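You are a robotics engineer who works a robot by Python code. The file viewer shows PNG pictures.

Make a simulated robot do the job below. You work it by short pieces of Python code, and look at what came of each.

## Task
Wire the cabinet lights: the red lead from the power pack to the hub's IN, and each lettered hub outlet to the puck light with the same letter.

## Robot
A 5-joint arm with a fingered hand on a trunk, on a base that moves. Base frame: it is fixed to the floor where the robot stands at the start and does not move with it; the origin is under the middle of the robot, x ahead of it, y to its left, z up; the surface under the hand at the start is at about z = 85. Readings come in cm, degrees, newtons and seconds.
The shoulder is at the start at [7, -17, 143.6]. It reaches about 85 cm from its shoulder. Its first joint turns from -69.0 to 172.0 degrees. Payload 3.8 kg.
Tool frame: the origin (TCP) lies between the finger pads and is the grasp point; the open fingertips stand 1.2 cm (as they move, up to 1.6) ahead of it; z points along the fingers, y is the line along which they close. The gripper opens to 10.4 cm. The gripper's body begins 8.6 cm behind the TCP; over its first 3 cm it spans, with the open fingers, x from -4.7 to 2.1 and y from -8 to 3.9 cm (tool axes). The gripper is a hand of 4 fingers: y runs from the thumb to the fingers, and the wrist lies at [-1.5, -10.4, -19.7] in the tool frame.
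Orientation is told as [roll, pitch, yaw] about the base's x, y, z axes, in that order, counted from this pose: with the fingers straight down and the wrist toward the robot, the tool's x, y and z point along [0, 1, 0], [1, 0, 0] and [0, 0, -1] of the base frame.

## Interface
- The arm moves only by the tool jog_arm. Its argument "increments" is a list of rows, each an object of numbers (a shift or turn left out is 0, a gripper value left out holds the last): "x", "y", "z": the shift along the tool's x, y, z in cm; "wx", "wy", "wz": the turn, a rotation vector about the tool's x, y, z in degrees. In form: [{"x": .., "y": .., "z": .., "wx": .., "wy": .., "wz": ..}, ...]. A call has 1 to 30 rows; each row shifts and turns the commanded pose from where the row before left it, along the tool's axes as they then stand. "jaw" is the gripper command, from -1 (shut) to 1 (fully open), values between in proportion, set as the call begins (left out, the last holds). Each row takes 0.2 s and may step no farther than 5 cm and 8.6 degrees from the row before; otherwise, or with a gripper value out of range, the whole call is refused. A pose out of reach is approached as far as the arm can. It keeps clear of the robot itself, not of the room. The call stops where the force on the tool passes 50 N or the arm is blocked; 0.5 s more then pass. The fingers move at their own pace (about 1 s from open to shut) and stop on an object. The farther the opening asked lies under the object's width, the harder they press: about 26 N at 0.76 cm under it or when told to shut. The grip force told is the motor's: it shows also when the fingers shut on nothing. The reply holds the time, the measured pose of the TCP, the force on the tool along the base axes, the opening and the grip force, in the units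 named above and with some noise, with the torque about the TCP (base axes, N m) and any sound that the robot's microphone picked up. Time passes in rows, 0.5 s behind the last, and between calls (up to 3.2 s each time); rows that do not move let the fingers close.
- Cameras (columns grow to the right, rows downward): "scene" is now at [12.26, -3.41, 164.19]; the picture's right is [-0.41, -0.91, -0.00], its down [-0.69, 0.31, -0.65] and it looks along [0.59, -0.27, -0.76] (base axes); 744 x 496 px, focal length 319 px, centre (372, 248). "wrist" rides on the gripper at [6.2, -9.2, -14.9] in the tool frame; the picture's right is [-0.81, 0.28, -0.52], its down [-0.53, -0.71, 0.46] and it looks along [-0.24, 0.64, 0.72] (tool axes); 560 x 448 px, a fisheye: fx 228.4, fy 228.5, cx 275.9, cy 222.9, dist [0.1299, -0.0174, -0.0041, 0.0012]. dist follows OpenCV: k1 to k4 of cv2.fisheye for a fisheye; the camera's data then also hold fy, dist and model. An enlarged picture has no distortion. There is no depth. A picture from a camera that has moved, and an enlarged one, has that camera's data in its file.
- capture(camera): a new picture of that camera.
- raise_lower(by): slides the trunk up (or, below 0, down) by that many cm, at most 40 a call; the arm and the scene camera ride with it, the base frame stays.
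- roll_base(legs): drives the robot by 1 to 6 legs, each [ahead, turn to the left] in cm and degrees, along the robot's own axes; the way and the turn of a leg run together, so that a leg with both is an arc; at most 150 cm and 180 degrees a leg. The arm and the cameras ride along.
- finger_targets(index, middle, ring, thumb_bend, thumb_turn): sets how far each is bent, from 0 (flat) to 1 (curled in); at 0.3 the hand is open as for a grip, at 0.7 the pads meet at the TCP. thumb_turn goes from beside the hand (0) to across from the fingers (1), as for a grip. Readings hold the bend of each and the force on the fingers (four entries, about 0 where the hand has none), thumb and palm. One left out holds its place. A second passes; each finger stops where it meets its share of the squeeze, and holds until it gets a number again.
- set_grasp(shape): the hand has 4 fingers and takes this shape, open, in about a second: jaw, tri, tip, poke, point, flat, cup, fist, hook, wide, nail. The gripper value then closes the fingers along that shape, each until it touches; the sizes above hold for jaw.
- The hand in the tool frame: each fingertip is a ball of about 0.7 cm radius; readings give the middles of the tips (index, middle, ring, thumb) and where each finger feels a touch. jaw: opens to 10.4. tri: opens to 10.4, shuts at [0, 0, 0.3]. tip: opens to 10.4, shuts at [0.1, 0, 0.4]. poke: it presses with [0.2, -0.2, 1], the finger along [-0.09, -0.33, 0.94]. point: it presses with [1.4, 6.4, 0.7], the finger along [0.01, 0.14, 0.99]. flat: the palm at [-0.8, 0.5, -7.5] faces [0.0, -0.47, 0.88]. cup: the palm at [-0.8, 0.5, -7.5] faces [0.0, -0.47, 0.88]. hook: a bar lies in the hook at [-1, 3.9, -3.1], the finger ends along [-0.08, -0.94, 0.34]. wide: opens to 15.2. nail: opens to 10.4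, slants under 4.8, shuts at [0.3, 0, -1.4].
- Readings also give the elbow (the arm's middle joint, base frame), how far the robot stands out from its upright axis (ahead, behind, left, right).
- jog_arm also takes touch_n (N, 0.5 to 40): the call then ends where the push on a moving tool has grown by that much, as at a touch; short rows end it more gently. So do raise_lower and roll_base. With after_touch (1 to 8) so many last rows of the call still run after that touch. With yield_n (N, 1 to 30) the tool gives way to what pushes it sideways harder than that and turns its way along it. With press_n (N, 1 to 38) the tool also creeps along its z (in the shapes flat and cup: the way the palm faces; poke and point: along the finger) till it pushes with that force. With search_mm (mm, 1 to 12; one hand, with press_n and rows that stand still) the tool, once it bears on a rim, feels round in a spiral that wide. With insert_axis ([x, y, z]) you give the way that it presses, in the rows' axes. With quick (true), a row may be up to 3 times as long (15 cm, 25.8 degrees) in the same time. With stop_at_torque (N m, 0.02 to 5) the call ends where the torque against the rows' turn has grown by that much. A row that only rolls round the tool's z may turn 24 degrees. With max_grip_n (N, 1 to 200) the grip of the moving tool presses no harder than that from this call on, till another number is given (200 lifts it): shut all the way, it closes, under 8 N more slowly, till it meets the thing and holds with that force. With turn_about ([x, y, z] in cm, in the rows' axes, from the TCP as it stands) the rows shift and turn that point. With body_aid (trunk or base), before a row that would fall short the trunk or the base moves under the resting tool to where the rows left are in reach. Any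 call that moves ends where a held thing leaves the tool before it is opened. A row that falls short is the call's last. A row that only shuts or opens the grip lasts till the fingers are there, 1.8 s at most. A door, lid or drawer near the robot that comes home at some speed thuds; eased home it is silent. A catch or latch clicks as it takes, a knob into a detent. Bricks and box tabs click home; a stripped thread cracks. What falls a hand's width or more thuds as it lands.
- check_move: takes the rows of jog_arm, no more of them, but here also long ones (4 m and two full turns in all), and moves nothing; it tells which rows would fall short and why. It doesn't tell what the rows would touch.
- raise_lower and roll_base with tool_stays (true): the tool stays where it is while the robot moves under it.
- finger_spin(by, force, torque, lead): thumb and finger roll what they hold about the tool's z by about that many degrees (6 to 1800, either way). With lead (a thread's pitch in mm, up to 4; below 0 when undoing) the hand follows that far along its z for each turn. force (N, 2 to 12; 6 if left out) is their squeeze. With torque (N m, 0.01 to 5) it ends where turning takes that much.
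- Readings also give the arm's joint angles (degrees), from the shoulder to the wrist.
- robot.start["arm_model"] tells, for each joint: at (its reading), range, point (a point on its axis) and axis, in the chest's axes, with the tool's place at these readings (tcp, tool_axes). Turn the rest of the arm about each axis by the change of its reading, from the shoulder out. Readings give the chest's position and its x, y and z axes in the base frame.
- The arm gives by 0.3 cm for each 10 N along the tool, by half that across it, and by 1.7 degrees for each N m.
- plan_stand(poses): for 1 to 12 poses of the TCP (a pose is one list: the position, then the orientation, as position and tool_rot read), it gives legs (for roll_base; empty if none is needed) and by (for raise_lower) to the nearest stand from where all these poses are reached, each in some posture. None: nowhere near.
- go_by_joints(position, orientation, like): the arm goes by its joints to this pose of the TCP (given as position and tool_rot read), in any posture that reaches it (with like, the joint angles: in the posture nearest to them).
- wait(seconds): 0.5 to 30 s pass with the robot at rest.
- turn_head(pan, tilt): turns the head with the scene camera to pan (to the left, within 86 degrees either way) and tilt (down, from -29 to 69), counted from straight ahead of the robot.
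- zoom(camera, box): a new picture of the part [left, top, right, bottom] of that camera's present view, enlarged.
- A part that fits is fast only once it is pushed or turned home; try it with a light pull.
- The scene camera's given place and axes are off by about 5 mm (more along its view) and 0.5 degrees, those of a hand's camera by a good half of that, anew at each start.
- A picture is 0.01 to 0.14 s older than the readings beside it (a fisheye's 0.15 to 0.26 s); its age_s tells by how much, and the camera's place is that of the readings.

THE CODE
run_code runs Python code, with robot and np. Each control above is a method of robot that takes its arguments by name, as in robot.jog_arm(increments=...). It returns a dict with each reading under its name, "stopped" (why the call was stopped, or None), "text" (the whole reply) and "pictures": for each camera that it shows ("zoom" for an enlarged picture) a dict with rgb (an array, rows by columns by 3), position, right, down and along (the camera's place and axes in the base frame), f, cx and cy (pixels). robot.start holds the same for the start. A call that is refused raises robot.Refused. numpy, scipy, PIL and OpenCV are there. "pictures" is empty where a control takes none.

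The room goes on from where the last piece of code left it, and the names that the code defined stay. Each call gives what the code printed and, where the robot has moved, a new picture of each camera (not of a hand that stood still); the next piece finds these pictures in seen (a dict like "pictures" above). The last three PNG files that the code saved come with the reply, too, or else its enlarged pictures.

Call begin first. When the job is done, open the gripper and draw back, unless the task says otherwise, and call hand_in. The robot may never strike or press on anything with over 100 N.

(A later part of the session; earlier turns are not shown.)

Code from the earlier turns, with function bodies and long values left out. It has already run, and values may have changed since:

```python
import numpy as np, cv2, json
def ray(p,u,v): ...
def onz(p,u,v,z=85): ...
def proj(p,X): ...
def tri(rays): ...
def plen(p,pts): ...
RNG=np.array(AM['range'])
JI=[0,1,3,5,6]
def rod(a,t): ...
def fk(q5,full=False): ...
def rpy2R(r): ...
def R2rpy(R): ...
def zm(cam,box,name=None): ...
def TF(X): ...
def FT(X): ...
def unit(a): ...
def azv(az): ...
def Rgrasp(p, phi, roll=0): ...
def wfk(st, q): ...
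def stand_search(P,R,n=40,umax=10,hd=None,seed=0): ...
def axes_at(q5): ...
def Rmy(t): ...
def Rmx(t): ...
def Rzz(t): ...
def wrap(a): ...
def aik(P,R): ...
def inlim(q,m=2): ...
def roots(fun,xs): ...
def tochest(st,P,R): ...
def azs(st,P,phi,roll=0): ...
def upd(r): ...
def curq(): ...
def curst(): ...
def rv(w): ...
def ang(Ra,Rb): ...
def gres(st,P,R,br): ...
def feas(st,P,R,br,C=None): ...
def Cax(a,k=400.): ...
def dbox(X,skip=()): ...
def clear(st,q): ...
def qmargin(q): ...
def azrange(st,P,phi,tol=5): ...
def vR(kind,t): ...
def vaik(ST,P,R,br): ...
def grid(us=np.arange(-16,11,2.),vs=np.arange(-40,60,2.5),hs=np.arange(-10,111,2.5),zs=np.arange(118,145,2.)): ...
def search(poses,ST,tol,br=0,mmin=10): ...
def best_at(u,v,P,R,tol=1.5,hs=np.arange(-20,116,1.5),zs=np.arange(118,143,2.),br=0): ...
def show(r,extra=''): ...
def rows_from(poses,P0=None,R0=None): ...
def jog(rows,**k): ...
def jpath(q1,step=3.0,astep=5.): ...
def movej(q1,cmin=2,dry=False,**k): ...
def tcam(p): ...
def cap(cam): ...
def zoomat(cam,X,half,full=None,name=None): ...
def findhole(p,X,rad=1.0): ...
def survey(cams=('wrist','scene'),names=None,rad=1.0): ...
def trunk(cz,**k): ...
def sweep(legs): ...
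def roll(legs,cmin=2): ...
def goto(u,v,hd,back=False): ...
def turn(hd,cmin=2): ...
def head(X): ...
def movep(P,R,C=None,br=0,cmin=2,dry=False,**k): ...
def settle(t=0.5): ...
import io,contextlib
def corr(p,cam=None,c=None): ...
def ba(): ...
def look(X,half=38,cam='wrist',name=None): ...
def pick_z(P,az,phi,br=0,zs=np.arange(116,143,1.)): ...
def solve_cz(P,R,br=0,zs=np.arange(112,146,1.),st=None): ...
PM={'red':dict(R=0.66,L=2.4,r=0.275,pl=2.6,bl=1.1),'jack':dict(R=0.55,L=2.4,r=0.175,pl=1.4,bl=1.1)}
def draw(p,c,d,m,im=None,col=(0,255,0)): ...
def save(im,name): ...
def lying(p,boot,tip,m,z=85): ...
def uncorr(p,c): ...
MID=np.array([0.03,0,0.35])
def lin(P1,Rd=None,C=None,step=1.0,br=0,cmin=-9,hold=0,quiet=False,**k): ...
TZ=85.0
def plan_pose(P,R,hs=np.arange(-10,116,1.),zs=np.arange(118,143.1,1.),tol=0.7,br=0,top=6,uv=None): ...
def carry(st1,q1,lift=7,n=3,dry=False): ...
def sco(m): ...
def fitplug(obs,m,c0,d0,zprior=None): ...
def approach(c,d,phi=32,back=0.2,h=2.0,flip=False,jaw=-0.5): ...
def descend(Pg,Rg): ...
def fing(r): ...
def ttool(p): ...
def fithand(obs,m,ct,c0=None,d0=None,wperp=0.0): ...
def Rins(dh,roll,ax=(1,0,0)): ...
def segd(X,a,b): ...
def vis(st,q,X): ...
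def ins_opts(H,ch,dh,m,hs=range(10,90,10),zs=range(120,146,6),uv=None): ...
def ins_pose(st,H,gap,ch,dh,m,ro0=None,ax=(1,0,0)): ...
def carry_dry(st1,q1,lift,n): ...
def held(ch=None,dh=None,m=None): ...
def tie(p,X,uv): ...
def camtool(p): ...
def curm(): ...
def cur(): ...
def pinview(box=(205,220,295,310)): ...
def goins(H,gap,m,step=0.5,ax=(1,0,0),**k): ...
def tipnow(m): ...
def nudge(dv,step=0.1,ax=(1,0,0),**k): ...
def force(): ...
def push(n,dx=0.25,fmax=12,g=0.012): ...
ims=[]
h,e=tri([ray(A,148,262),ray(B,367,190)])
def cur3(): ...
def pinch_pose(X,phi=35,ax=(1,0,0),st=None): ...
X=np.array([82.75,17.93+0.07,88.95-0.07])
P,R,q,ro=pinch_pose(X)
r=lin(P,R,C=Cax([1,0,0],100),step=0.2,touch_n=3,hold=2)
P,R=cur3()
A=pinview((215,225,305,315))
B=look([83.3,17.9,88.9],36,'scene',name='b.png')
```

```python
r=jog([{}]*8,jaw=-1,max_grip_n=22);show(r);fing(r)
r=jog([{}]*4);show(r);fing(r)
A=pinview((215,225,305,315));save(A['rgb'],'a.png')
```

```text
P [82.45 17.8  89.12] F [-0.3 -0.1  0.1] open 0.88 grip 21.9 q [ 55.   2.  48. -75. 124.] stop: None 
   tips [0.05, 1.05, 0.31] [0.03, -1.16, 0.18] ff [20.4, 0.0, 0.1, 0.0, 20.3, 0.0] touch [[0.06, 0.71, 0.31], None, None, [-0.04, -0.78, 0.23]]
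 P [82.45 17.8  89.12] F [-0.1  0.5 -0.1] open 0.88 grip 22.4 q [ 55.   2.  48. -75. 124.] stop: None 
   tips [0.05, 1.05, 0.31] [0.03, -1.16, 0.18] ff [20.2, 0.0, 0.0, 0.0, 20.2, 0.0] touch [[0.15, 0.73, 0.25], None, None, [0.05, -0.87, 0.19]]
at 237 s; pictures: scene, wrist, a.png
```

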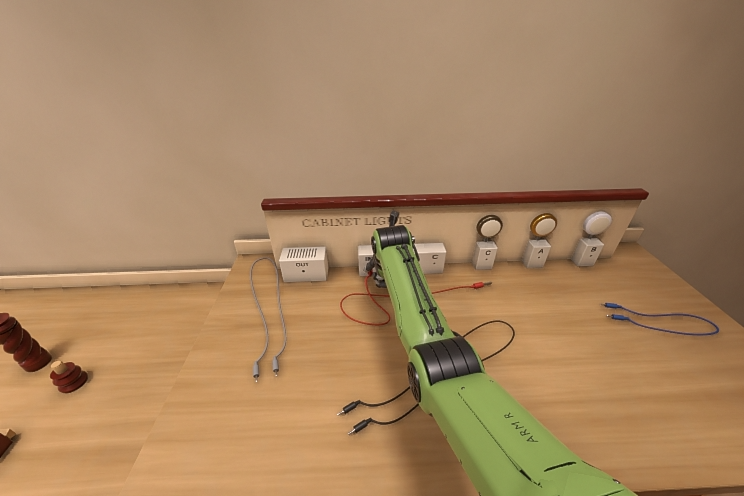

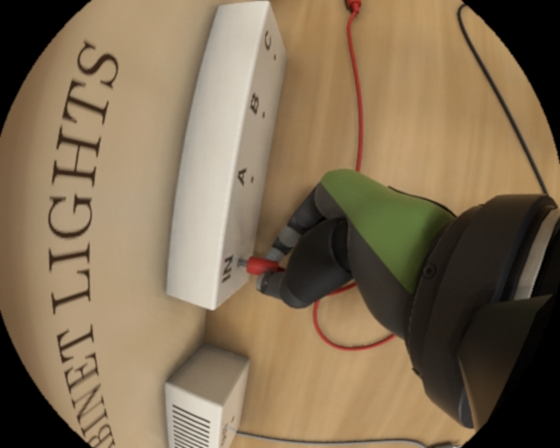

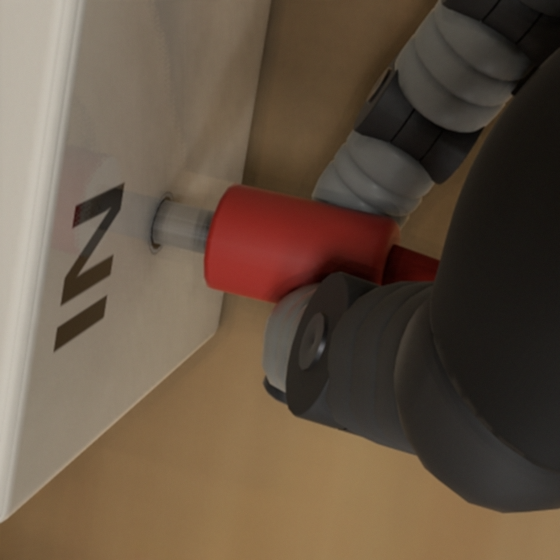

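```python
def push(n,dx=0.25,fmax=24,latmax=6):
    for i in range(n):
        P,R=cur();r=lin(P+[dx,0,0],R,C=Cax([1,0,0],400),step=0.1,hold=3,quiet=True,touch_n=max(4,fmax+3+force()[0]))
        F=force();P,R=cur3();Ft=R.T@F
        snd=[l for l in r['text'].split('\n') if 'sound' in l.lower() or 'click' in l.lower()]
        print(i,'P',P,'F',F.round(1),'Fout %.1f'%(-F@unit(R[:,2]*[0,1,1])),'grip',r['finger_force'],'open',r['opening'],snd,r['stopped'] and r['stopped'][:50]);fing(r)
        if -F[0]>fmax or np.abs(F[1:]).max()>latmax or r['stopped'] or snd: return r,False
    return r,True
ims=[]
for j in range(2):
    r,ok=push(2);ims.append(pinview((220,230,290,300))['rgb'])
    if not ok: break
save(np.hstack(ims),'a.png')
```

```text
0 P [82.52 17.9  89.04] F [-4.2  0.5  0. ] Fout -0.3 grip 22.0 open 0.88 [] None
   tips [0.05, 1.05, 0.31] [-0.13, -1.17, 0.23] ff [20.6, 0.1, 0.1, 0.1, 20.4, 0.0] touch [[0.13, 0.69, 0.18], None, None, [-0.01, -0.74, 0.2]]
1 P [82.71 17.86 89.11] F [-7.6 -0.4  0.1] Fout 0.3 grip 21.4 open 0.9 [] None
   tips [0.05, 1.05, 0.31] [-0.13, -1.17, 0.23] ff [21.7, 0.1, 0.1, 0.0, 21.2, 0.1] touch [[0.09, 0.65, 0.28], None, None, [-0.1, -0.71, 0.24]]
0 P [82.85 17.87 89.03] F [-8.3 -0.4 -0. ] Fout 0.3 grip 21.8 open 0.92 [] None
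   tips [0.05, 1.05, 0.31] [0.02, -1.28, 0.26] ff [21.3, 0.1, 0.0, 0.1, 20.9, 0.0] touch [[0.11, 0.64, 0.28], None, None, [0.03, -0.79, 0.18]]
1 P [83.21 17.92 89.06] F [-7.9 -0.4  0.1] Fout 0.3 grip 22.0 open 0.92 [] None
   tips [0.05, 1.05, 0.31] [0.02, -1.28, 0.26] ff [21.4, 0.1, 0.1, 0.0, 20.5, 0.0] touch [[0.01, 0.71, 0.27], None, None, [-0.05, -0.79, 0.21]]
at 242 s; pictures: scene, wrist, a.png
```

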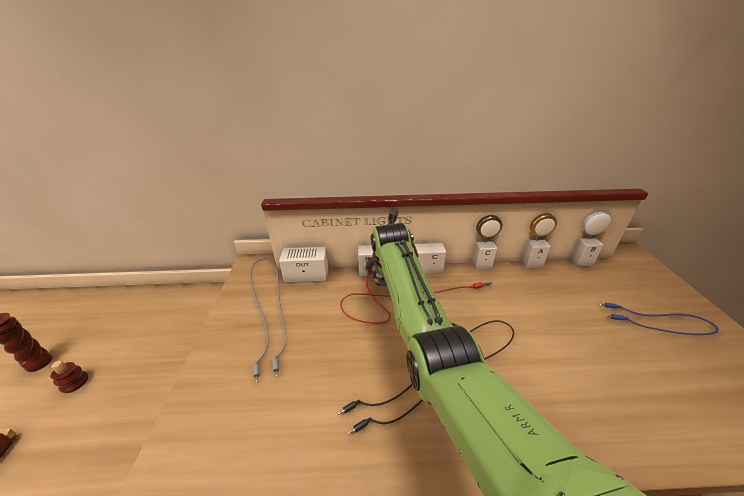

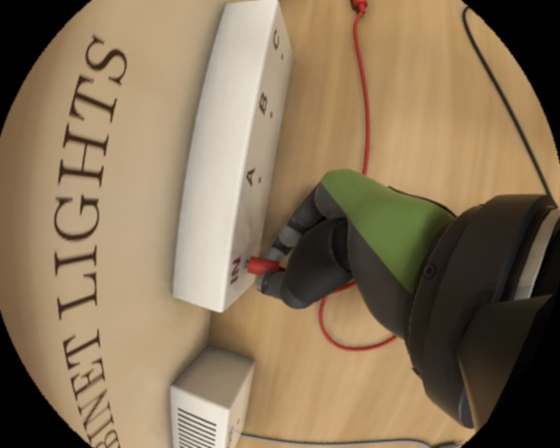

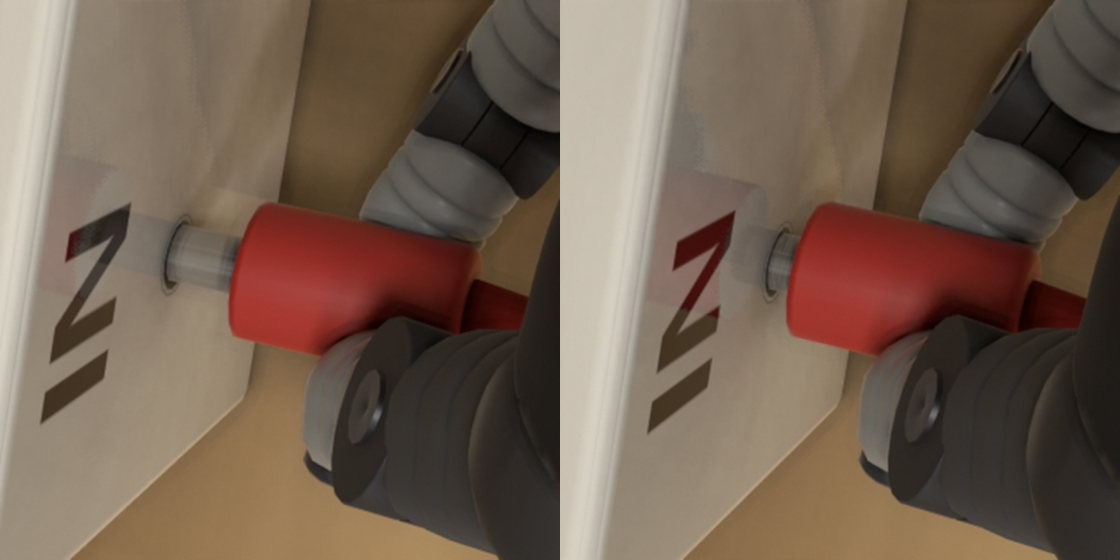

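```python
ims=[]
for j in range(3):
    r,ok=push(2,dx=0.18,fmax=17);ims.append(pinview((220,230,290,300))['rgb'])
    if not ok: break
save(np.hstack(ims),'a.png');print(r['text'])
```

```text
0 P [83.37 17.87 88.94] F [-7.9 -0.7  0.3] Fout 0.7 grip 22.3 open 0.96 [] None
   tips [0.05, 1.05, 0.31] [0.02, -1.28, 0.26] ff [21.3, 0.0, 0.1, 0.0, 20.6, 0.0] touch [[0.11, 0.72, 0.32], None, None, [0.02, -0.88, 0.32]]
1 P [83.5  17.93 89.01] F [-8.5  0.1  0. ] Fout -0.1 grip 22.2 open 0.96 [] None
   tips [0.05, 1.05, 0.31] [0.02, -1.28, 0.26] ff [20.8, 0.1, 0.0, 0.0, 20.6, 0.1] touch [[0.11, 0.69, 0.28], None, None, [0.14, -0.85, 0.23]]
0 P [83.64 17.88 89.02] F [-11.4  -0.9   0.2] Fout 0.8 grip 21.9 open 0.96 [] None
   tips [0.05, 1.05, 0.31] [0.02, -1.28, 0.26] ff [21.5, 0.0, 0.1, 0.1, 20.6, 0.1] touch [[0.14, 0.7, 0.26], None, None, [0.02, -0.83, 0.24]]
1 P [83.57 17.86 89.08] F [-14.6  -0.8  -0.3] Fout 0.4 grip 21.8 open 0.96 [] None
   tips [0.05, 1.05, 0.31] [0.02, -1.28, 0.26] ff [21.6, 0.0, 0.1, 0.0, 20.8, 0.1] touch [[0.08, 0.71, 0.31], None, None, [-0.02, -0.83, 0.18]]
0 P [83.6  17.86 89.08] F [-17.1  -1.7  -0.1] Fout 1.1 grip 22.1 open 0.96 [] None
   tips [0.05, 1.05, 0.31] [-0.07, -1.2, 0.12] ff [22.0, 0.0, 0.0, 0.1, 20.8, 0.0] touch [[0.1, 0.64, 0.28], None, None, [0.1, -0.8, 0.22]]
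t: 248.5
position: [84.18, -15.07, 89.04]
tool_rot: [34.3, 46.6, -112.7]
ft_force: [-15.9, 5.6, -0.3]
mean force: [-16.48, 4.94, -0.12]
torque: [0.01, 0.05, 0.01]
opening: 0.96
finger_force: 22.1
shape: tip
bend: [0.67, 1.0, 1.0, 0.65, 1.0]
finger forces: [22.0, 0.0, 0.0, 0.1, 20.8, 0.0]
fingertips: [[0.05, 1.05, 0.31], [-0.8, -0.18, -5.93], [-2.49, -0.45, -6.58], [-0.07, -1.2, 0.12]]
touch: [[0.1, 0.64, 0.28], -, -, [0.1, -0.8, 0.22]]
joint angles: [59.7, 1.7, 0.0, 37.4, 0.0, -70.2, 123.5]
elbow: [43.58, -7.95, 106.44]
joints allow a turn about the tool's z of: [0.0, 0.0]
trunk travel left (down, up): [-66.3, 27.7]
robot x, y, heading: [10.24, 17.21, -11.0]
stands out: [80.5, 27.2, 30.9, 30.9]
chest position: [9.79, 17.29, 121.05]
chest axes: [[0.9808, -0.1948, 0.0027], [0.1948, 0.9808, -0.0002], [-0.0026, 0.0007, 1.0]]
head pan, tilt: [-13.6, 35.4]
at 249 s; pictures: scene, wrist, a.png
```

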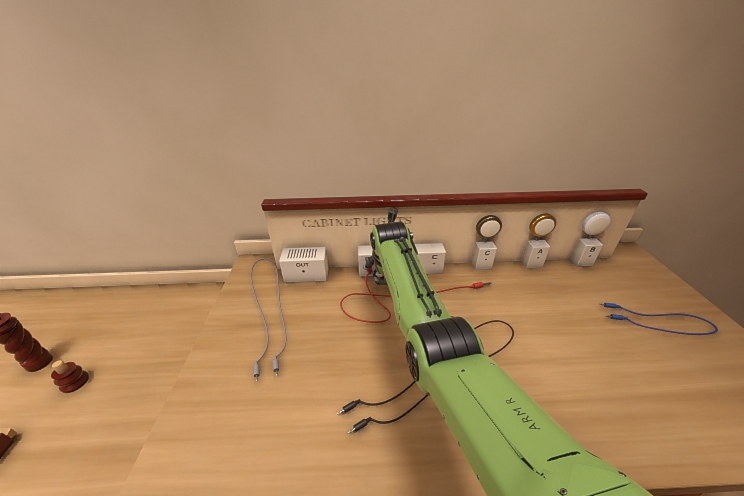

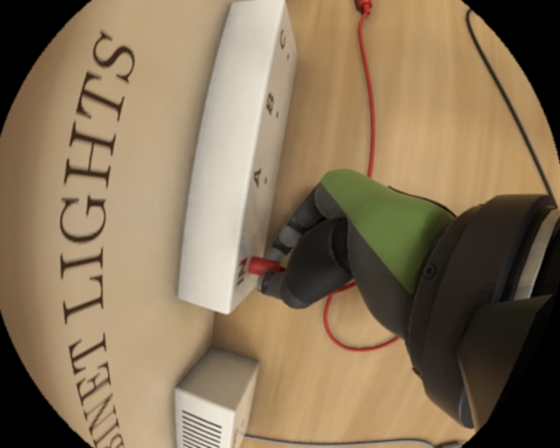

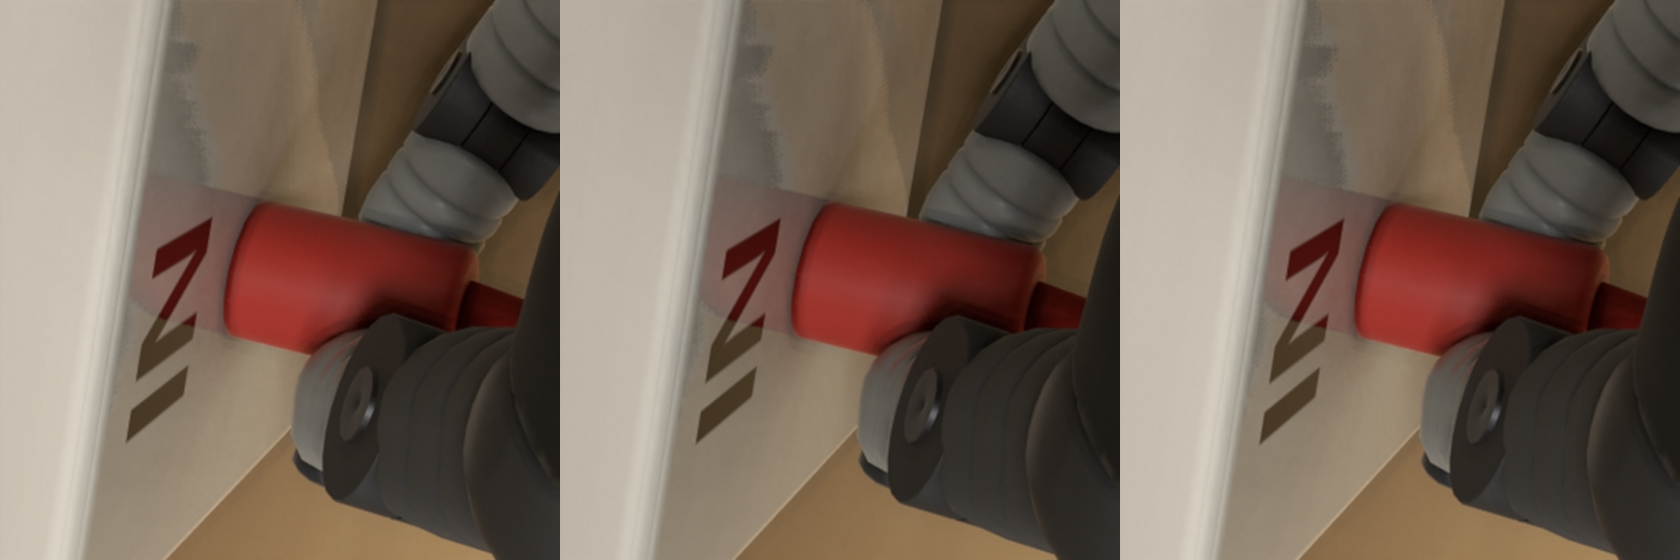

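```python
def ease(target=0.0,n=6):
    for i in range(n):
        F=force()
        if abs(F[0]-target)<0.8: break
        P,R=cur();dx=float(np.clip((F[0]-target)/24,-0.5,0.3))
        r=lin(P+[dx,0,0],R,C=Cax([1,0,0],400),step=0.15,hold=4,quiet=True);print('ease',round(dx,2),force().round(1),r['stopped'])
        if r['stopped']: break
ease(2.5);a=pinview((220,230,290,300))['rgb']
ease(-10);ease(-1)
r=jog([{}]*6,jaw=-0.45);show(r)
P,R=cur();r=lin(P-unit(R[:,2]*[0.6,1,1])*3.5,R,C=Cax([1,0,0],50),step=0.4,touch_n=4)
settle()
A=look([84,17.9,88.9],40);B=look([83.3,17.9,88.9],36,'scene',name='b.png');save(np.hstack([a,A['rgb']]),'a.png')
```

```text
ease -0.5 [-8.9 -0.6  0.1] None
ease -0.47 [-0.1 -0.4 -0.1] None
ease -0.11 [ 2.1 -0.1  0.6] None
ease 0.3 [-3.5 -1.1  1. ] None
ease 0.27 [-7.4 -1.2  1.4] None
ease 0.11 [-8.6 -0.8  0.5] None
ease 0.06 [-8.7 -0.8  0.6] None
ease 0.06 [-10.6  -1.7   0.4] None
ease -0.4 [-5.3 -1.9 -0.2] None
ease -0.18 [-1.5 -1.7  0.2] None
 P [83.55 18.01 89.03] F [-0.4 -0.4 -0.2] open 2.96 grip 0.1 q [ 58.   2.  41. -72. 124.] stop: None 
dev 1.6 cl [11.7  2.2] P [82.09 15.72 91.26] F [-0.1 -0.6  0.2] open 2.96 grip 0.1 q [ 54.   3.  54. -80. 123.] stop: None
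at 267 s; pictures: scene, wrist, b.png, a.png
```

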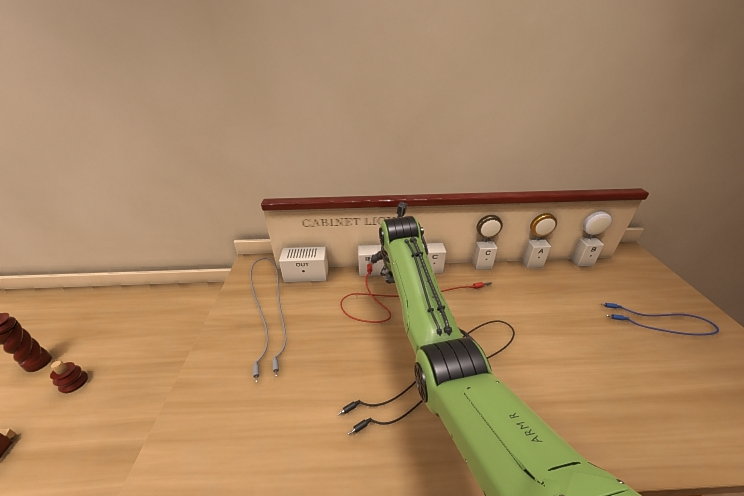

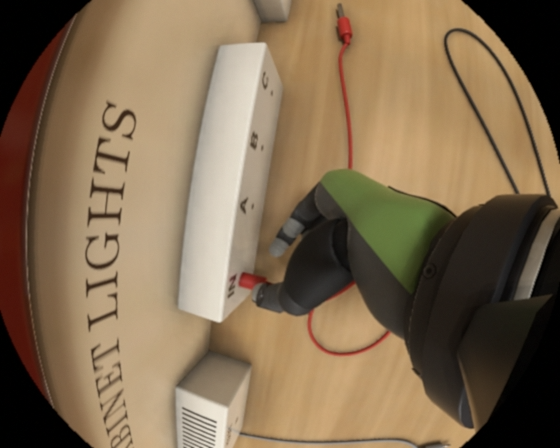

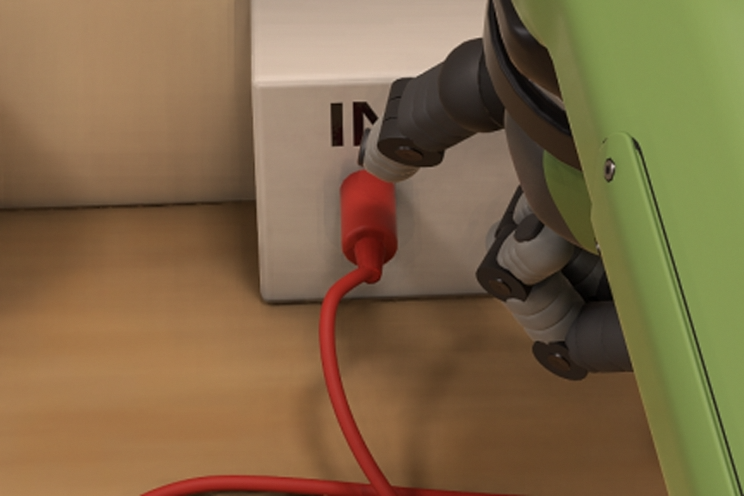

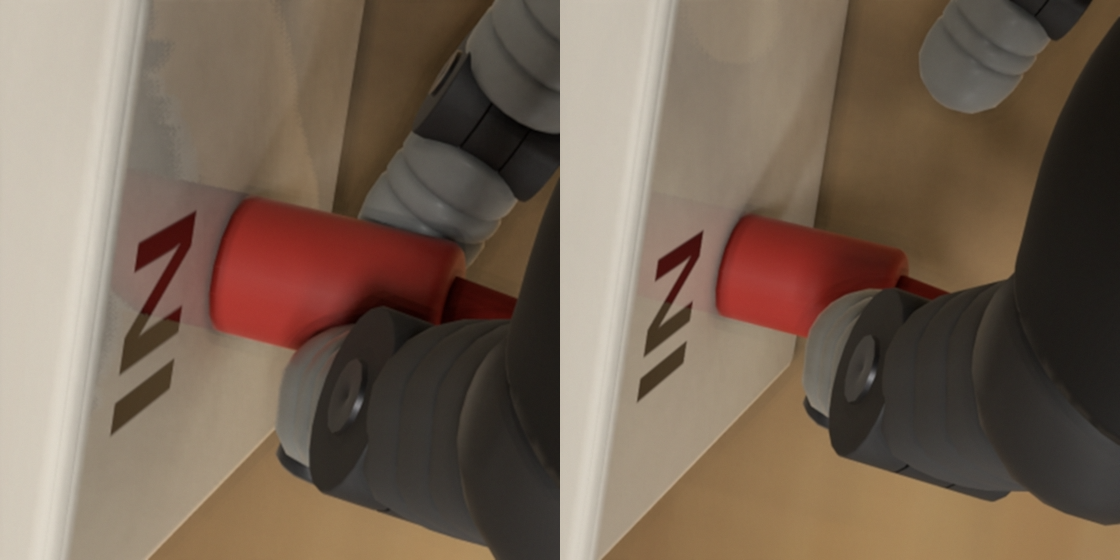

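```python
P,R=cur();r=lin(P+[-3,-1,3],R,C=Cax([1,0,0],20),step=1,touch_n=5)
r=trunk(134);show(r)
c=np.array([78.9,-11.2,85.7]);Rg=Rgrasp(azv(102),-38)
o=plan_pose(c-Rg@MID,Rg,top=3)
o2=plan_pose([74,-3,86.1],Rgrasp(azv(205),-38),top=3)
o3=plan_pose([74,-3,86.1],Rgrasp(azv(25),32),top=3)
carry_dry(o[0][0],o[0][1],9,2)
```

```text
dev 1.1 cl [9.4 4.3] P [79.05 14.66 94.25] F [ 0.4 -0.1 -0.4] open 2.96 grip 0.0 q [ 49.   4.  70. -92. 123.] stop: None 
 P [ 79.2   14.68 107.07] F [-0.7  0.8  0.1] open 2.96 grip 0.1 q [ 50.   4.  69. -92. 122.] stop: None 
[  2.94  19.7   27.   127.  ] res 0.0 m 61.0 [ 23.  40.  63. -53.  -3.] [12.1  2.8]
[  2.94  19.7   26.   126.  ] res -0.0 m 60.0 [ 24.  39.  65. -55.  -4.] [11.1  2.8]
[  2.94  19.7   28.   128.  ] res 0.1 m 60.0 [ 21.  41.  62. -52.  -1.] [12.5  2.8]
[  2.94  19.7   58.   124.  ] res 0.4 m 22.0 [-44.  73.  25.  79.   9.] [12.6  3. ]
[  2.94  19.7   59.   124.  ] res 0.4 m 21.0 [-44.  72.  23.  80.   9.] [12.6  3. ]
[  2.94  19.7   33.   132.  ] res 0.1 m 54.0 [ -1.  44.  81. -61. 118.] [12.   1.7]
[  2.94  19.7   32.   132.  ] res -0.7 m 54.0 [  1.  43.  81. -61. 115.] [12.   1.5]
[  2.94  19.7   34.   133.  ] res -0.2 m 53.0 [ -2.  45.  79. -59. 119.] [12.   1.6]
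0.5 [75.42 -6.51 97.15] [19.6  9.3]
0.5 [78.37  3.86 97.15] [17.   6.9]
1.0 [ 73.85 -21.33  95.03] [20.2  9.1]
1.0 [ 78.88 -11.04  95.03] [16.5  5. ]
at 272 s; pictures: scene, wrist
```

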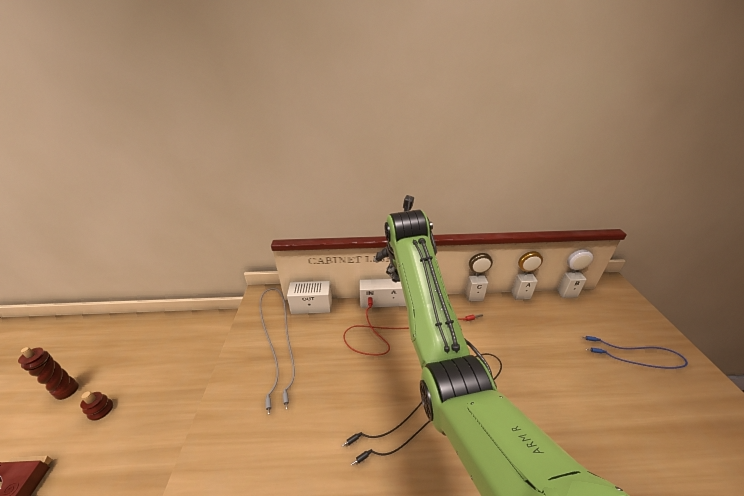

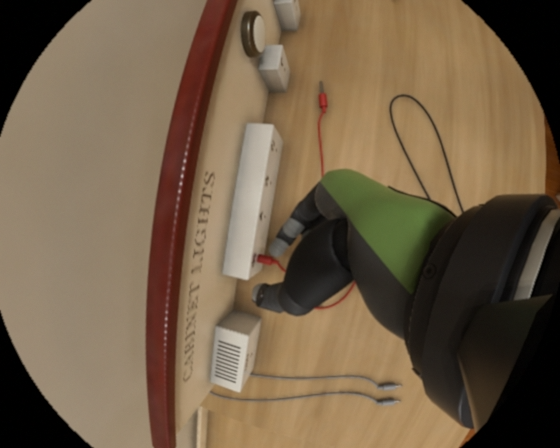

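```python
W=cap('wrist');W['tool']=cur();W['cam']='wrist';W=corr(W);c=onz(W,322.5,100,85.7);print(c)
A0=look(c,30,name='a.png')
Rg=Rgrasp(azv(102),-38)
o=plan_pose(c-Rg@MID,Rg,top=1,zs=np.arange(127,133.))
r=carry(o[0][0],o[0][1],lift=9,n=2);head(c);trunk(o[0][0][3]+6);settle()
A=look(c,40,name='b.png')
```

```text
[ 79.05 -11.32  85.7 ]
[  2.94  19.7   27.   127.  ] res 0.1 m 61.0 [ 23.  40.  63. -53.  -3.] [12.2  2.8]
movej n 16 clear [19.27  8.6 ] zmin 97.2 end [75.48 -6.52 97.23]
 P [75.51 -6.52 97.07] F [ 0.9 -0.4 -0.2] open 2.96 grip 0.1 q [ 36.  22.  66. -72.  60.] stop: None 
sweep clear [16.89  6.74] to [  2.97  19.75  18.98 136.01]
now [  2.88  19.87  19.02 136.08] None
movej n 21 clear [17.04  6.82] zmin 94.3 end [ 73.94 -21.27  95.12]
 P [ 74.07 -21.5   95.08] F [-0.3  0.1  1.1] open 2.96 grip 0.1 q [ 23.  40.  62. -52.  -3.] stop: None 
sweep clear [16.33  4.78] to [  2.87  19.72  27.   136.01]
now [  2.79  19.51  27.05 136.2 ] None
at 287 s; pictures: scene, wrist, a.png, b.png
```

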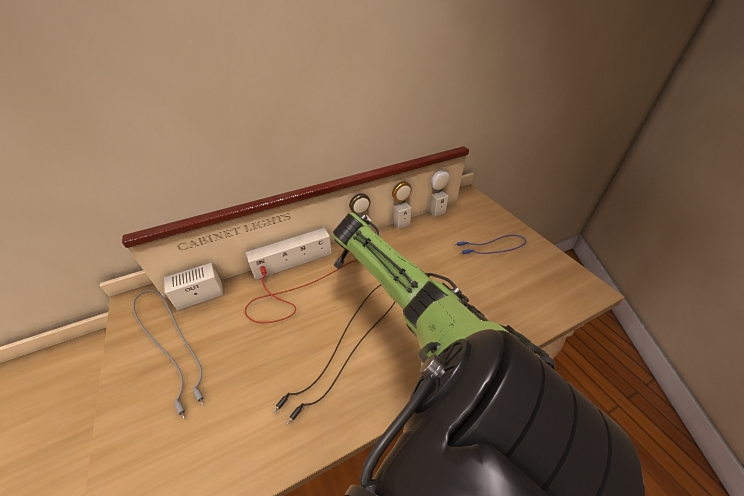

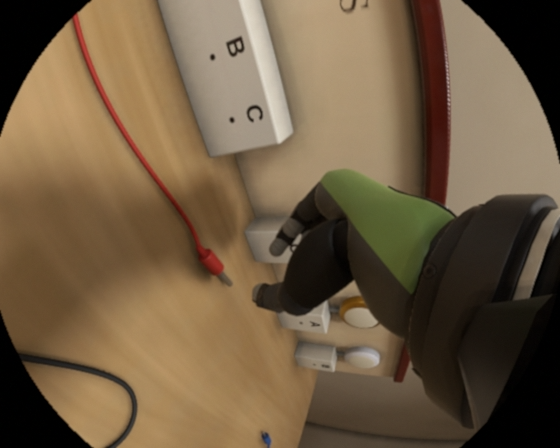

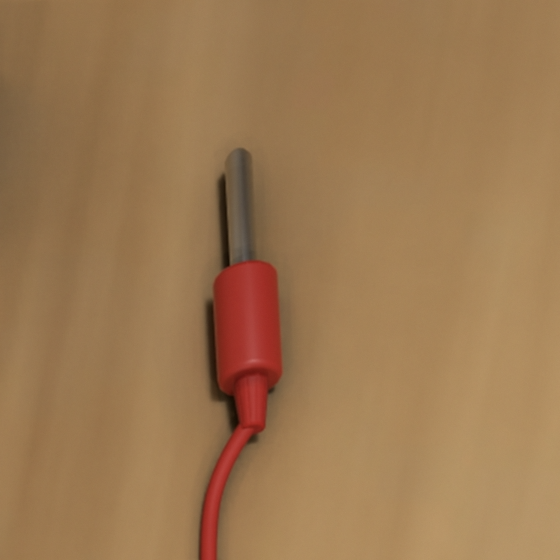

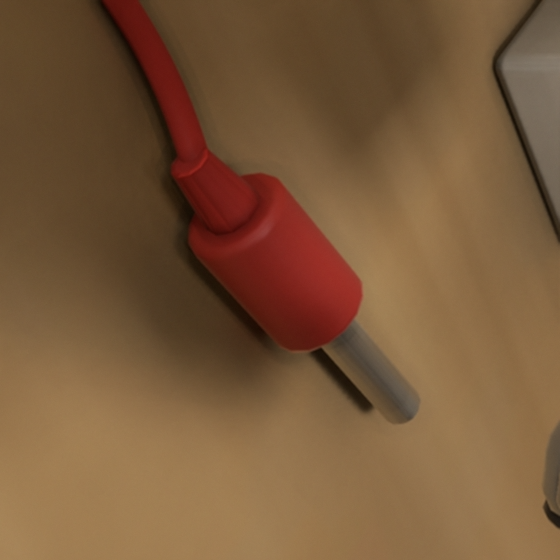

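```python
c,d=fitplug([(A0,dict(tip=(238,152),boot=(253,426),back=(250,375))),(A,dict(boot=(191,164),back=(232,212),tip=(405,411)))],PM['red'],c,azv(-78))
lying(A,(191,164),(405,411),PM['red'],TZ)
Pg,Rg=approach(c,d,phi=-38,back=0,flip=True)
r=descend(Pg,Rg);print(Pg)
A=look(c,50);save(draw(A,c,d,PM['red']),'a.png')
```

```text
fit c [ 78.99 -11.06  85.82] az -77.4 el -0.2 rms 0.084
centre [ 79.09 -11.03  85.7 ] az -77.5 len 6.32
cz [(127.6, array([ 23.,  40.,  62., -52.,  -4.]))]
movej n 3 clear [16.31  4.65] zmin 91.7 end [ 78.97 -10.9   91.71]
 P [ 78.99 -11.01  91.59] F [ 0.3 -0.6 -1.3] open 2.7 grip 0.1 q [ 23.  40.  62. -52.  -3.] stop: None 
dev 0.4 cl [14.4  3.5] P [ 79.13 -10.81  87.72] F [0.3 0.2 0.2] open 2.7 grip 0.0 q [ 24.  39.  61. -52.  -4.] stop: None 
 P [ 78.92 -10.9   86.54] F [ 0.5 -0.8  1. ] open 2.7 grip 0.0 q [ 23.  39.  62. -52.  -4.] stop: None 
dev 0.4 cl [12.3  2.5] P [ 79.06 -10.79  86.11] F [ 0.8 -1.2  0.8] open 2.7 grip 0.2 q [ 23.  39.  61. -51.  -4.] stop: stopped in row 11: the force on the tool changed by as much as was asked; the commanded pose now lies on the row's line, as far along as the tool got 
[0.1, 0.1, 0.0, 0.0, 0.8, 0.1] [None, None, None, [0.43, -2.41, 1.21]]
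[ 78.94 -10.87  86.09]
at 296 s; pictures: scene, wrist, a.png
```

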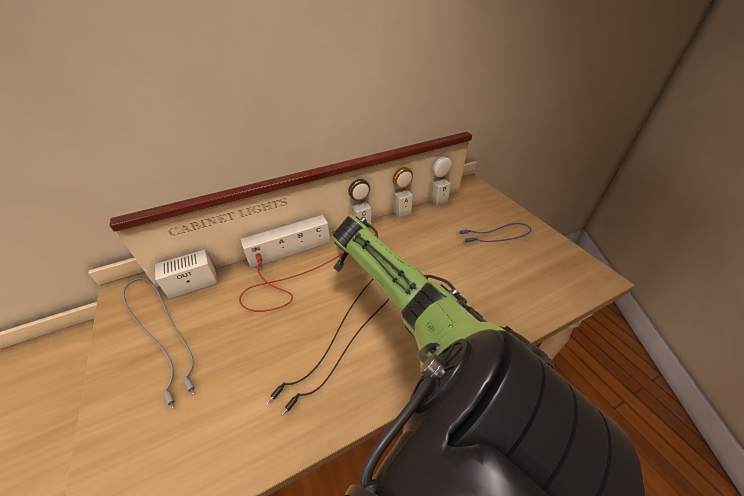

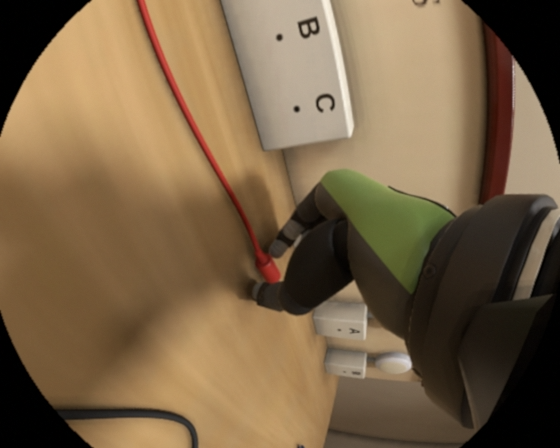

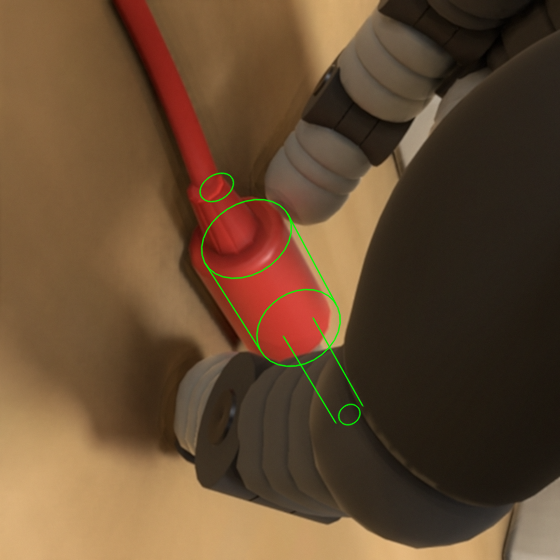

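```python
r=jog([{}]*8,jaw=-1,max_grip_n=200);show(r);fing(r)
r=trunk(curst()[3]+6);show(r);fing(r)
Pp=np.array([71,0,86.1]);Rp=Rgrasp(azv(205),-38)
o=plan_pose(Pp,Rp,top=3);o3=plan_pose(Pp,Rgrasp(azv(25),32),top=2)
carry_dry(o[0][0],o[0][1],7,4)
```

```text
P [ 79.05 -10.79  86.12] F [0.2 0.  1. ] open 1.21 grip 11.3 q [ 23.  39.  61. -51.  -4.] stop: None 
   tips [0.07, 1.01, 0.25] [0.03, -1.27, 0.19] ff [10.0, 0.0, 0.1, 0.0, 10.8, 0.0] touch [[0.01, 0.71, 0.37], None, None, [0.02, -0.75, 0.28]]
 P [ 79.06 -10.77  92.11] F [-0.7 -0.4  0.6] open 1.21 grip 11.5 q [ 23.  39.  61. -51.  -4.] stop: None 
   tips [0.07, 1.01, 0.25] [0.03, -1.27, 0.19] ff [10.0, 0.0, 0.0, 0.0, 10.3, 0.0] touch [[0.07, 0.65, 0.36], None, None, [0.09, -0.72, 0.18]]
[  2.89  19.72  62.   131.  ] res 0.0 m 21.0 [-45.  65.  30.  71.   3.] [12.6  2.9]
[  2.89  19.72  63.   131.  ] res -0.5 m 21.0 [-45.  64.  29.  72.   3.] [12.6  2.8]
[  2.89  19.72  51.   128.  ] res 0.5 m 20.0 [-46.  76.  49.  60.   7.] [12.6  3. ]
[  2.89  19.72  35.   131.  ] res -0.5 m 47.0 [ -8.  46.  92. -68. 124.] [12.   1.6]
[  2.89  19.72  36.   131.  ] res 0.4 m 45.0 [ -9.  48.  92. -68. 127.] [12.   1.8]
0.25 [ 74.54 -20.75  89.43] [13.7  5.5]
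0.25 [79.86 -9.38 89.43] [13.7  3.3]
0.5 [ 73.75 -18.1   86.88] [10.3  2.6]
0.5 [78.68 -6.89 86.88] [10.3  2.6]
0.75 [ 71.2  -14.32  88.16] [12.7  4.3]
0.75 [75.59 -3.53 88.16] [12.7  4.3]
1.0 [ 67.23 -10.13  93.13] [19.6  9.9]
1.0 [71.02  0.   93.13] [17.3  9.9]
at 299 s; pictures: scene, wrist
```

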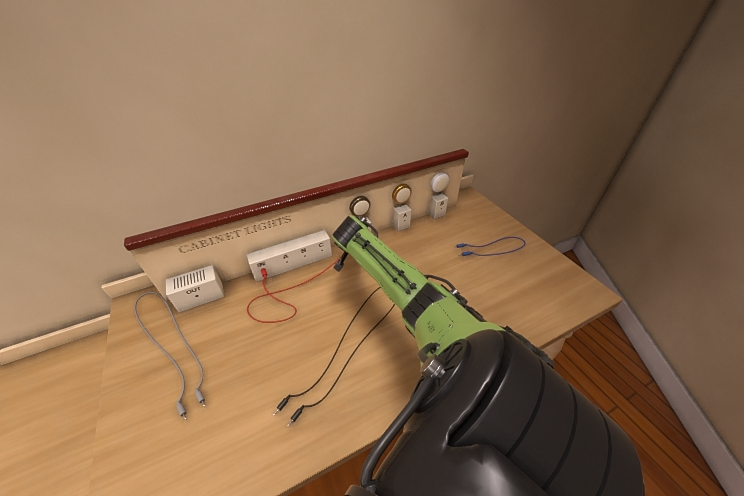

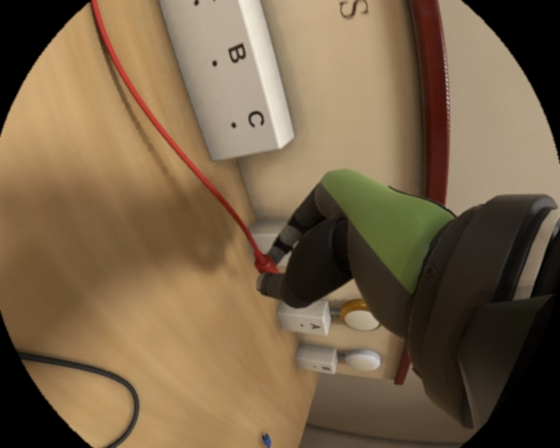

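```python
def carry2(st1,q1,lift=6,via=None,dh_=6,nmin=2,dry=False,cmin=1.5):
    st0=curst();q0=curq();q1=np.array(q1,float);cz=min(st1[3]+lift,148.5)
    s1=st0.copy();s1[2]=st1[2];s1[3]=cz;P1=wfk(s1,q1)[0];P0=wfk(st0,q0)[0]
    pts=np.array([P0]+[np.array(v,float) for v in (via or [])]+[P1]);L=np.r_[0,np.cumsum(np.linalg.norm(np.diff(pts,axis=0),axis=1))];L/=L[-1]
    n=max(nmin,int(np.ceil(abs(st1[2]-st0[2])/dh_)));plan=[];sp=st0.copy();qp=q0;worst=[99,99]
    for k in range(1,n+1):
        t=k/n;s=st0.copy();s[2]+=(st1[2]-st0[2])*t;s[3]+=(cz-st0[3])*t
        if k<n:
            sm=s.copy();sm[2]+=(st1[2]-st0[2])/n/2;tm=t+0.0
            Pt=np.array([np.interp(tm,L,pts[:,i]) for i in range(3)]);Rgs=wfk(sm,q0+(q1-q0)*t)[1]
            o=feas(sm,Pt,Rgs,0);q=o[1] if o is not None and inlim(o[1],3) else q0+(q1-q0)*t
        else: q=q1
        sa=s.copy();sa[3]=max(s[3],sp[3])
        cl=np.min([clear(sa,qp+(q-qp)*u) for u in np.linspace(0,1,6)]+[clear(s,q)],0);worst=np.minimum(worst,cl)
        if dry: print(k,s[2:].round(0),wfk(sa,qp)[0].round(0),wfk(s,q)[0].round(0),q.round(0),cl.round(1))
        plan.append((s,q));sp=s;qp=q
    print('worst',worst)
    if dry: return
    assert min(worst)>cmin
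    with contextlib.redirect_stdout(io.StringIO()) as log:
        for s,q in plan:
            if s[3]>curst()[3]+0.3: trunk(s[3])
            if abs(s[2]-curst()[2])>0.3:
                r=turn(s[2],cmin-0.7)
                if r['stopped']: break
            r=movej(q,cmin-0.7)
            if r['stopped']: break
            if s[3]<curst()[3]-0.3: r=trunk(s[3])
            if np.linalg.norm(r['ft_force'])>4: print('force');break
    r0=r;r=settle();show(r,str(r0['stopped']));print(curst())
    return r
st1,q1=o[2]
carry2(st1,q1,7,via=[[72,-9,92.5]],dry=True)
```

```text
1 [ 33. 134.] [82. -3. 92.] [ 73. -14.  92.] [-18.  62.  82. -35.  22.] [14.3  1.4]
2 [ 39. 134.] [77. -6. 93.] [ 80. -11.  90.] [-11.  58.  55.   4.   2.] [12.1  4.9]
3 [ 45. 135.] [83. -3. 90.] [77. -6. 91.] [-29.  67.  52.  32.   4.] [12.3  1.8]
4 [ 51. 135.] [80.  2. 91.] [71.  0. 93.] [-46.  76.  49.  60.   7.] [15.1  6.3]
worst [12.05  1.42]
at 299 s; pictures: none, as the robot has not moved
```

```python
P,R=cur();r=lin([70,-12,93],R,step=1.5,touch_n=6)
carry2(st1,q1,7,dry=True)
```

```text
dev 2.9 cl [17.6  5.6] P [ 70.02 -11.85  93.07] F [-0.3  0.7  0.4] open 1.21 grip 11.7 q [ -0.  48.  89. -62.  14.] stop: None 
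1 [ 33. 134.] [73. -5. 93.] [ 69. -12.  93.] [-34.  74.  94. -39.  40.] [18.2  9.1]
2 [ 39. 134.] [72. -5. 93.] [76. -7. 89.] [-23.  62.  69.  -1.  11.] [13.1  5. ]
3 [ 45. 135.] [78.  0. 89.] [74. -4. 90.] [-35.  69.  59.  30.   9.] [13.4  5.2]
4 [ 51. 135.] [77.  4. 90.] [71.  0. 93.] [-46.  76.  49.  60.   7.] [15.3  6.4]
worst [13.1   4.99]
at 304 s; pictures: scene, wrist
```

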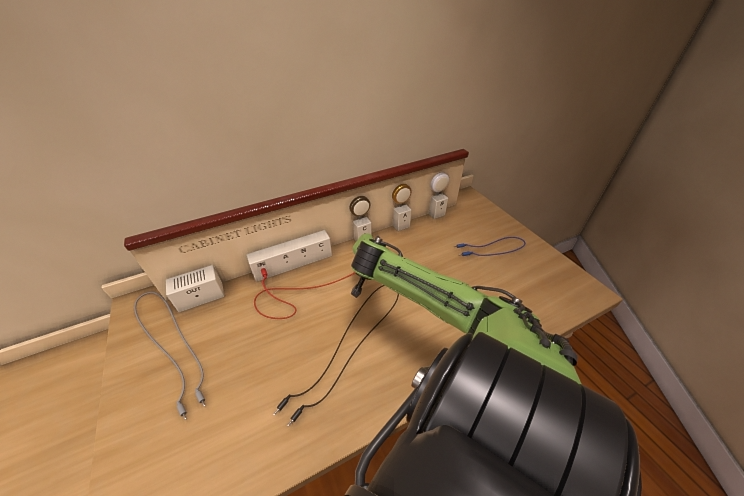

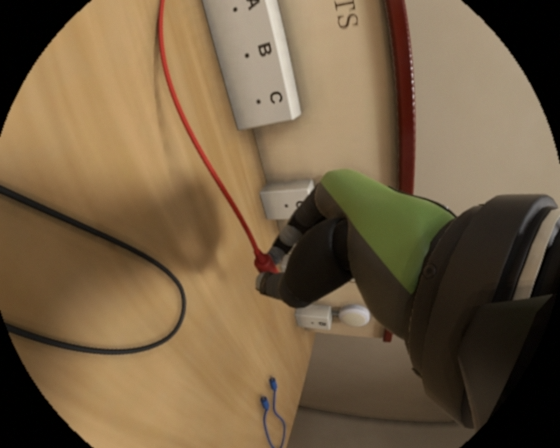

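```python
def posik(st,q,Pt,W=np.array([1,1,1,0.3,0.1])):
    q=np.array(q,float)
    for it in range(20):
        p=wfk(st,q)[0];e=np.array(Pt)-p
        if np.linalg.norm(e)<0.02: break
        J=np.array([(wfk(st,q+np.eye(5)[i]*0.01)[0]-p)/0.01 for i in range(5)]).T
        dq=W*(J.T@np.linalg.solve((J*W)@J.T+1e-3*np.eye(3),e));q=np.clip(q+dq*min(1,8/np.abs(dq).max()),RNG[JI,0]+4,RNG[JI,1]-4)
    return q
def carry2(st1,q1,lift=6,via=None,dh_=6,nmin=2,dry=False,cmin=1.5):
    st0=curst();q0=curq();q1=np.array(q1,float);cz=min(st1[3]+lift,148.5)
    s1=st0.copy();s1[2]=st1[2];s1[3]=cz;P1=wfk(s1,q1)[0];P0=wfk(st0,q0)[0]
    pts=np.array([P0]+[np.array(v,float) for v in (via or [])]+[P1]);L=np.r_[0,np.cumsum(np.linalg.norm(np.diff(pts,axis=0),axis=1))];L/=L[-1]
    n=max(nmin,int(np.ceil(abs(st1[2]-st0[2])/dh_)),int(np.abs(q1-q0).max()/30));plan=[];sp=st0.copy();qp=q0;worst=[99,99]
    for k in range(1,n+1):
        t=k/n;s=st0.copy();s[2]+=(st1[2]-st0[2])*t;s[3]+=(cz-st0[3])*t
        if k<n:
            sm=s.copy();sm[2]+=(st1[2]-st0[2])/n/2
            q=posik(sm,q0+(q1-q0)*t,np.array([np.interp(t,L,pts[:,i]) for i in range(3)]))
        else: q=q1
        sa=s.copy();sa[3]=max(s[3],sp[3])
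        cl=np.min([clear(sa,qp+(q-qp)*u) for u in np.linspace(0,1,6)]+[clear(s,q)],0);worst=np.minimum(worst,cl)
        if dry: print(k,s[2:].round(0),wfk(sa,qp)[0].round(0),wfk(s,q)[0].round(0),q.round(0),cl.round(1))
        plan.append((s,q));sp=s;qp=q
    print('worst',worst)
    if dry: return
    assert min(worst)>cmin
    with contextlib.redirect_stdout(io.StringIO()) as log:
        for s,q in plan:
            if s[3]>curst()[3]+0.3: trunk(s[3])
            if abs(s[2]-curst()[2])>0.3:
                r=turn(s[2],cmin-0.7)
                if r['stopped']: break
            r=movej(q,cmin-0.7)
            if r['stopped']: break
            if s[3]<curst()[3]-0.3: r=trunk(s[3])
            if np.linalg.norm(r['ft_force'])>4: r['stopped']='force';break
    r0=r;r=settle();show(r,str(r0['stopped']));print(curst())
    return r0
carry2(st1,q1,7,dry=True)
r=carry2(st1,q1,7);fing(r)
def setdown(Pp,Rp):
    r=trunk(curst()[3]-(cur()[0][2]-Pp[2]-0.5),touch_n=3);show(r)
    if not r['stopped']:
        P,R=cur();r=lin([P[0],P[1],Pp[2]-0.3],R,C=Cax(R[:,1],20),step=0.08,touch_n=2)
    return r
if not r['stopped']: r=setdown(Pp,Rp)
A=look(cur()[0],50,name='a.png')
```

```text
1 [ 33. 134.] [73. -5. 93.] [ 69. -12.  93.] [-34.  72.  95. -36.  12.] [17.8  7.7]
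2 [ 39. 134.] [72. -5. 93.] [69. -9. 93.] [-58.  93.  97. -37.  11.] [18.2  5.8]
3 [ 45. 135.] [72. -2. 93.] [70. -6. 93.] [-62.  92.  56.  51.   9.] [17.2  4.5]
4 [ 51. 135.] [72.  1. 93.] [71.  0. 93.] [-46.  76.  49.  60.   7.] [14.1  9.7]
worst [14.06  4.46]
worst [14.06  4.46]
None P [71.17 -0.05 92.94] F [-0.  -0.2 -0.1] open 1.06 grip 11.9 q [-46.  76.  49.  60.   6.] stop: None 
[  2.79  19.73  50.94 134.76]
   tips [0.19, 1.11, 0.39] [0.16, -1.31, 0.16] ff [9.4, 0.0, 0.0, 0.0, 9.6, 0.0] touch [[0.21, 0.69, 0.4], None, None, [0.08, -0.67, 0.34]]
 P [71.14 -0.01 86.58] F [-0.3 -0.5 -0.2] open 1.1 grip 11.9 q [-46.  76.  49.  60.   6.] stop: None 
dev 1.1 cl [11.5  2.4] P [71.16 -0.13 86.29] F [-1.   0.8  0.9] open 1.09 grip 12.0 q [-45.  75.  49.  60.   5.] stop: stopped in row 6: the force on the tool changed by as much as was asked; the commanded pose now lies on the row's line, as far along as the tool got
at 326 s; pictures: scene, wrist, a.png
```

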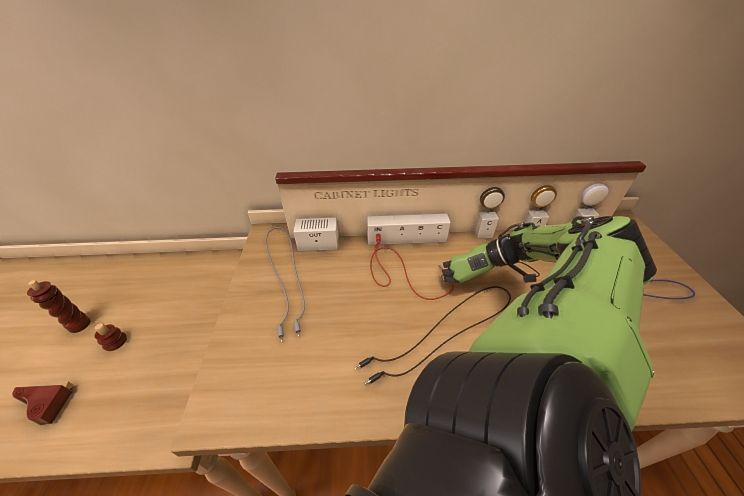

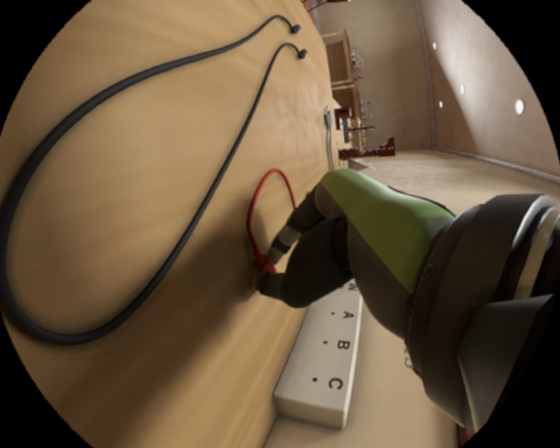

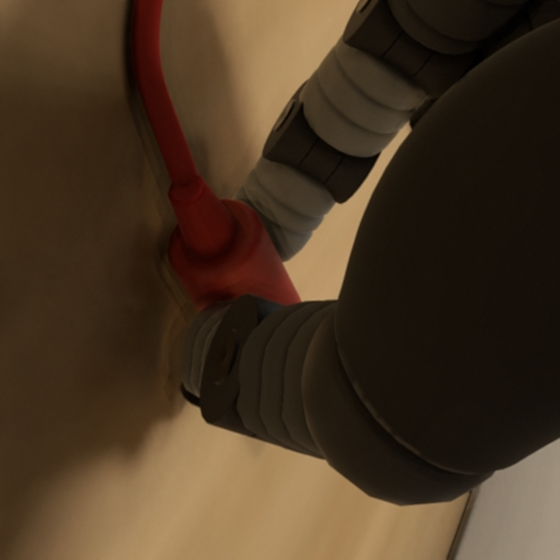

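```python
r=jog([{}]*5,jaw=-0.5)
r=trunk(curst()[3]+7);settle();show(r)
A0=look([71,0,85.7],45,name='a.png')
trunk(141)
o=plan_pose([71-4,0-2,86.1],Rgrasp(azv(25),32),top=1);st1,q1=o[0]
carry2(st1,q1,8,dry=True)
r=carry2(st1,q1,8,cmin=3)
A=look([71,0,85.7],45,name='b.png')
```

```text
P [71.09 -0.06 93.27] F [-0.7  0.1 -0.2] open 2.57 grip 0.1 q [-45.  75.  49.  60.   5.] stop: None 
[  2.86  19.78  32.   130.  ] res -0.1 m 44.0 [-14.  48. 100. -70. 127.] [12.   1.7]
1 [ 46. 140.] [69. -6. 99.] [71.  2. 98.] [-49.  85.  68.  34.  36.] [19.2 15.1]
2 [ 41. 139.] [69. -3. 98.] [70.  2. 97.] [-50.  90.  87.  -3.  66.] [21.6 13.7]
3 [ 37. 139.] [68. -4. 97.] [69.  1. 95.] [-28.  64.  97. -39.  96.] [21.1 12.9]
4 [ 32. 138.] [67. -4. 95.] [67. -2. 94.] [-14.  48. 100. -70. 127.] [20.   9.7]
worst [19.15  9.66]
worst [19.15  9.66]
None P [67.12 -1.97 94.07] F [-0.1 -0.2  0. ] open 2.57 grip 0.0 q [-14.  48. 100. -70. 127.] stop: None 
[  2.94  19.88  32.09 138.1 ]
at 352 s; pictures: scene, wrist, a.png, b.png
```

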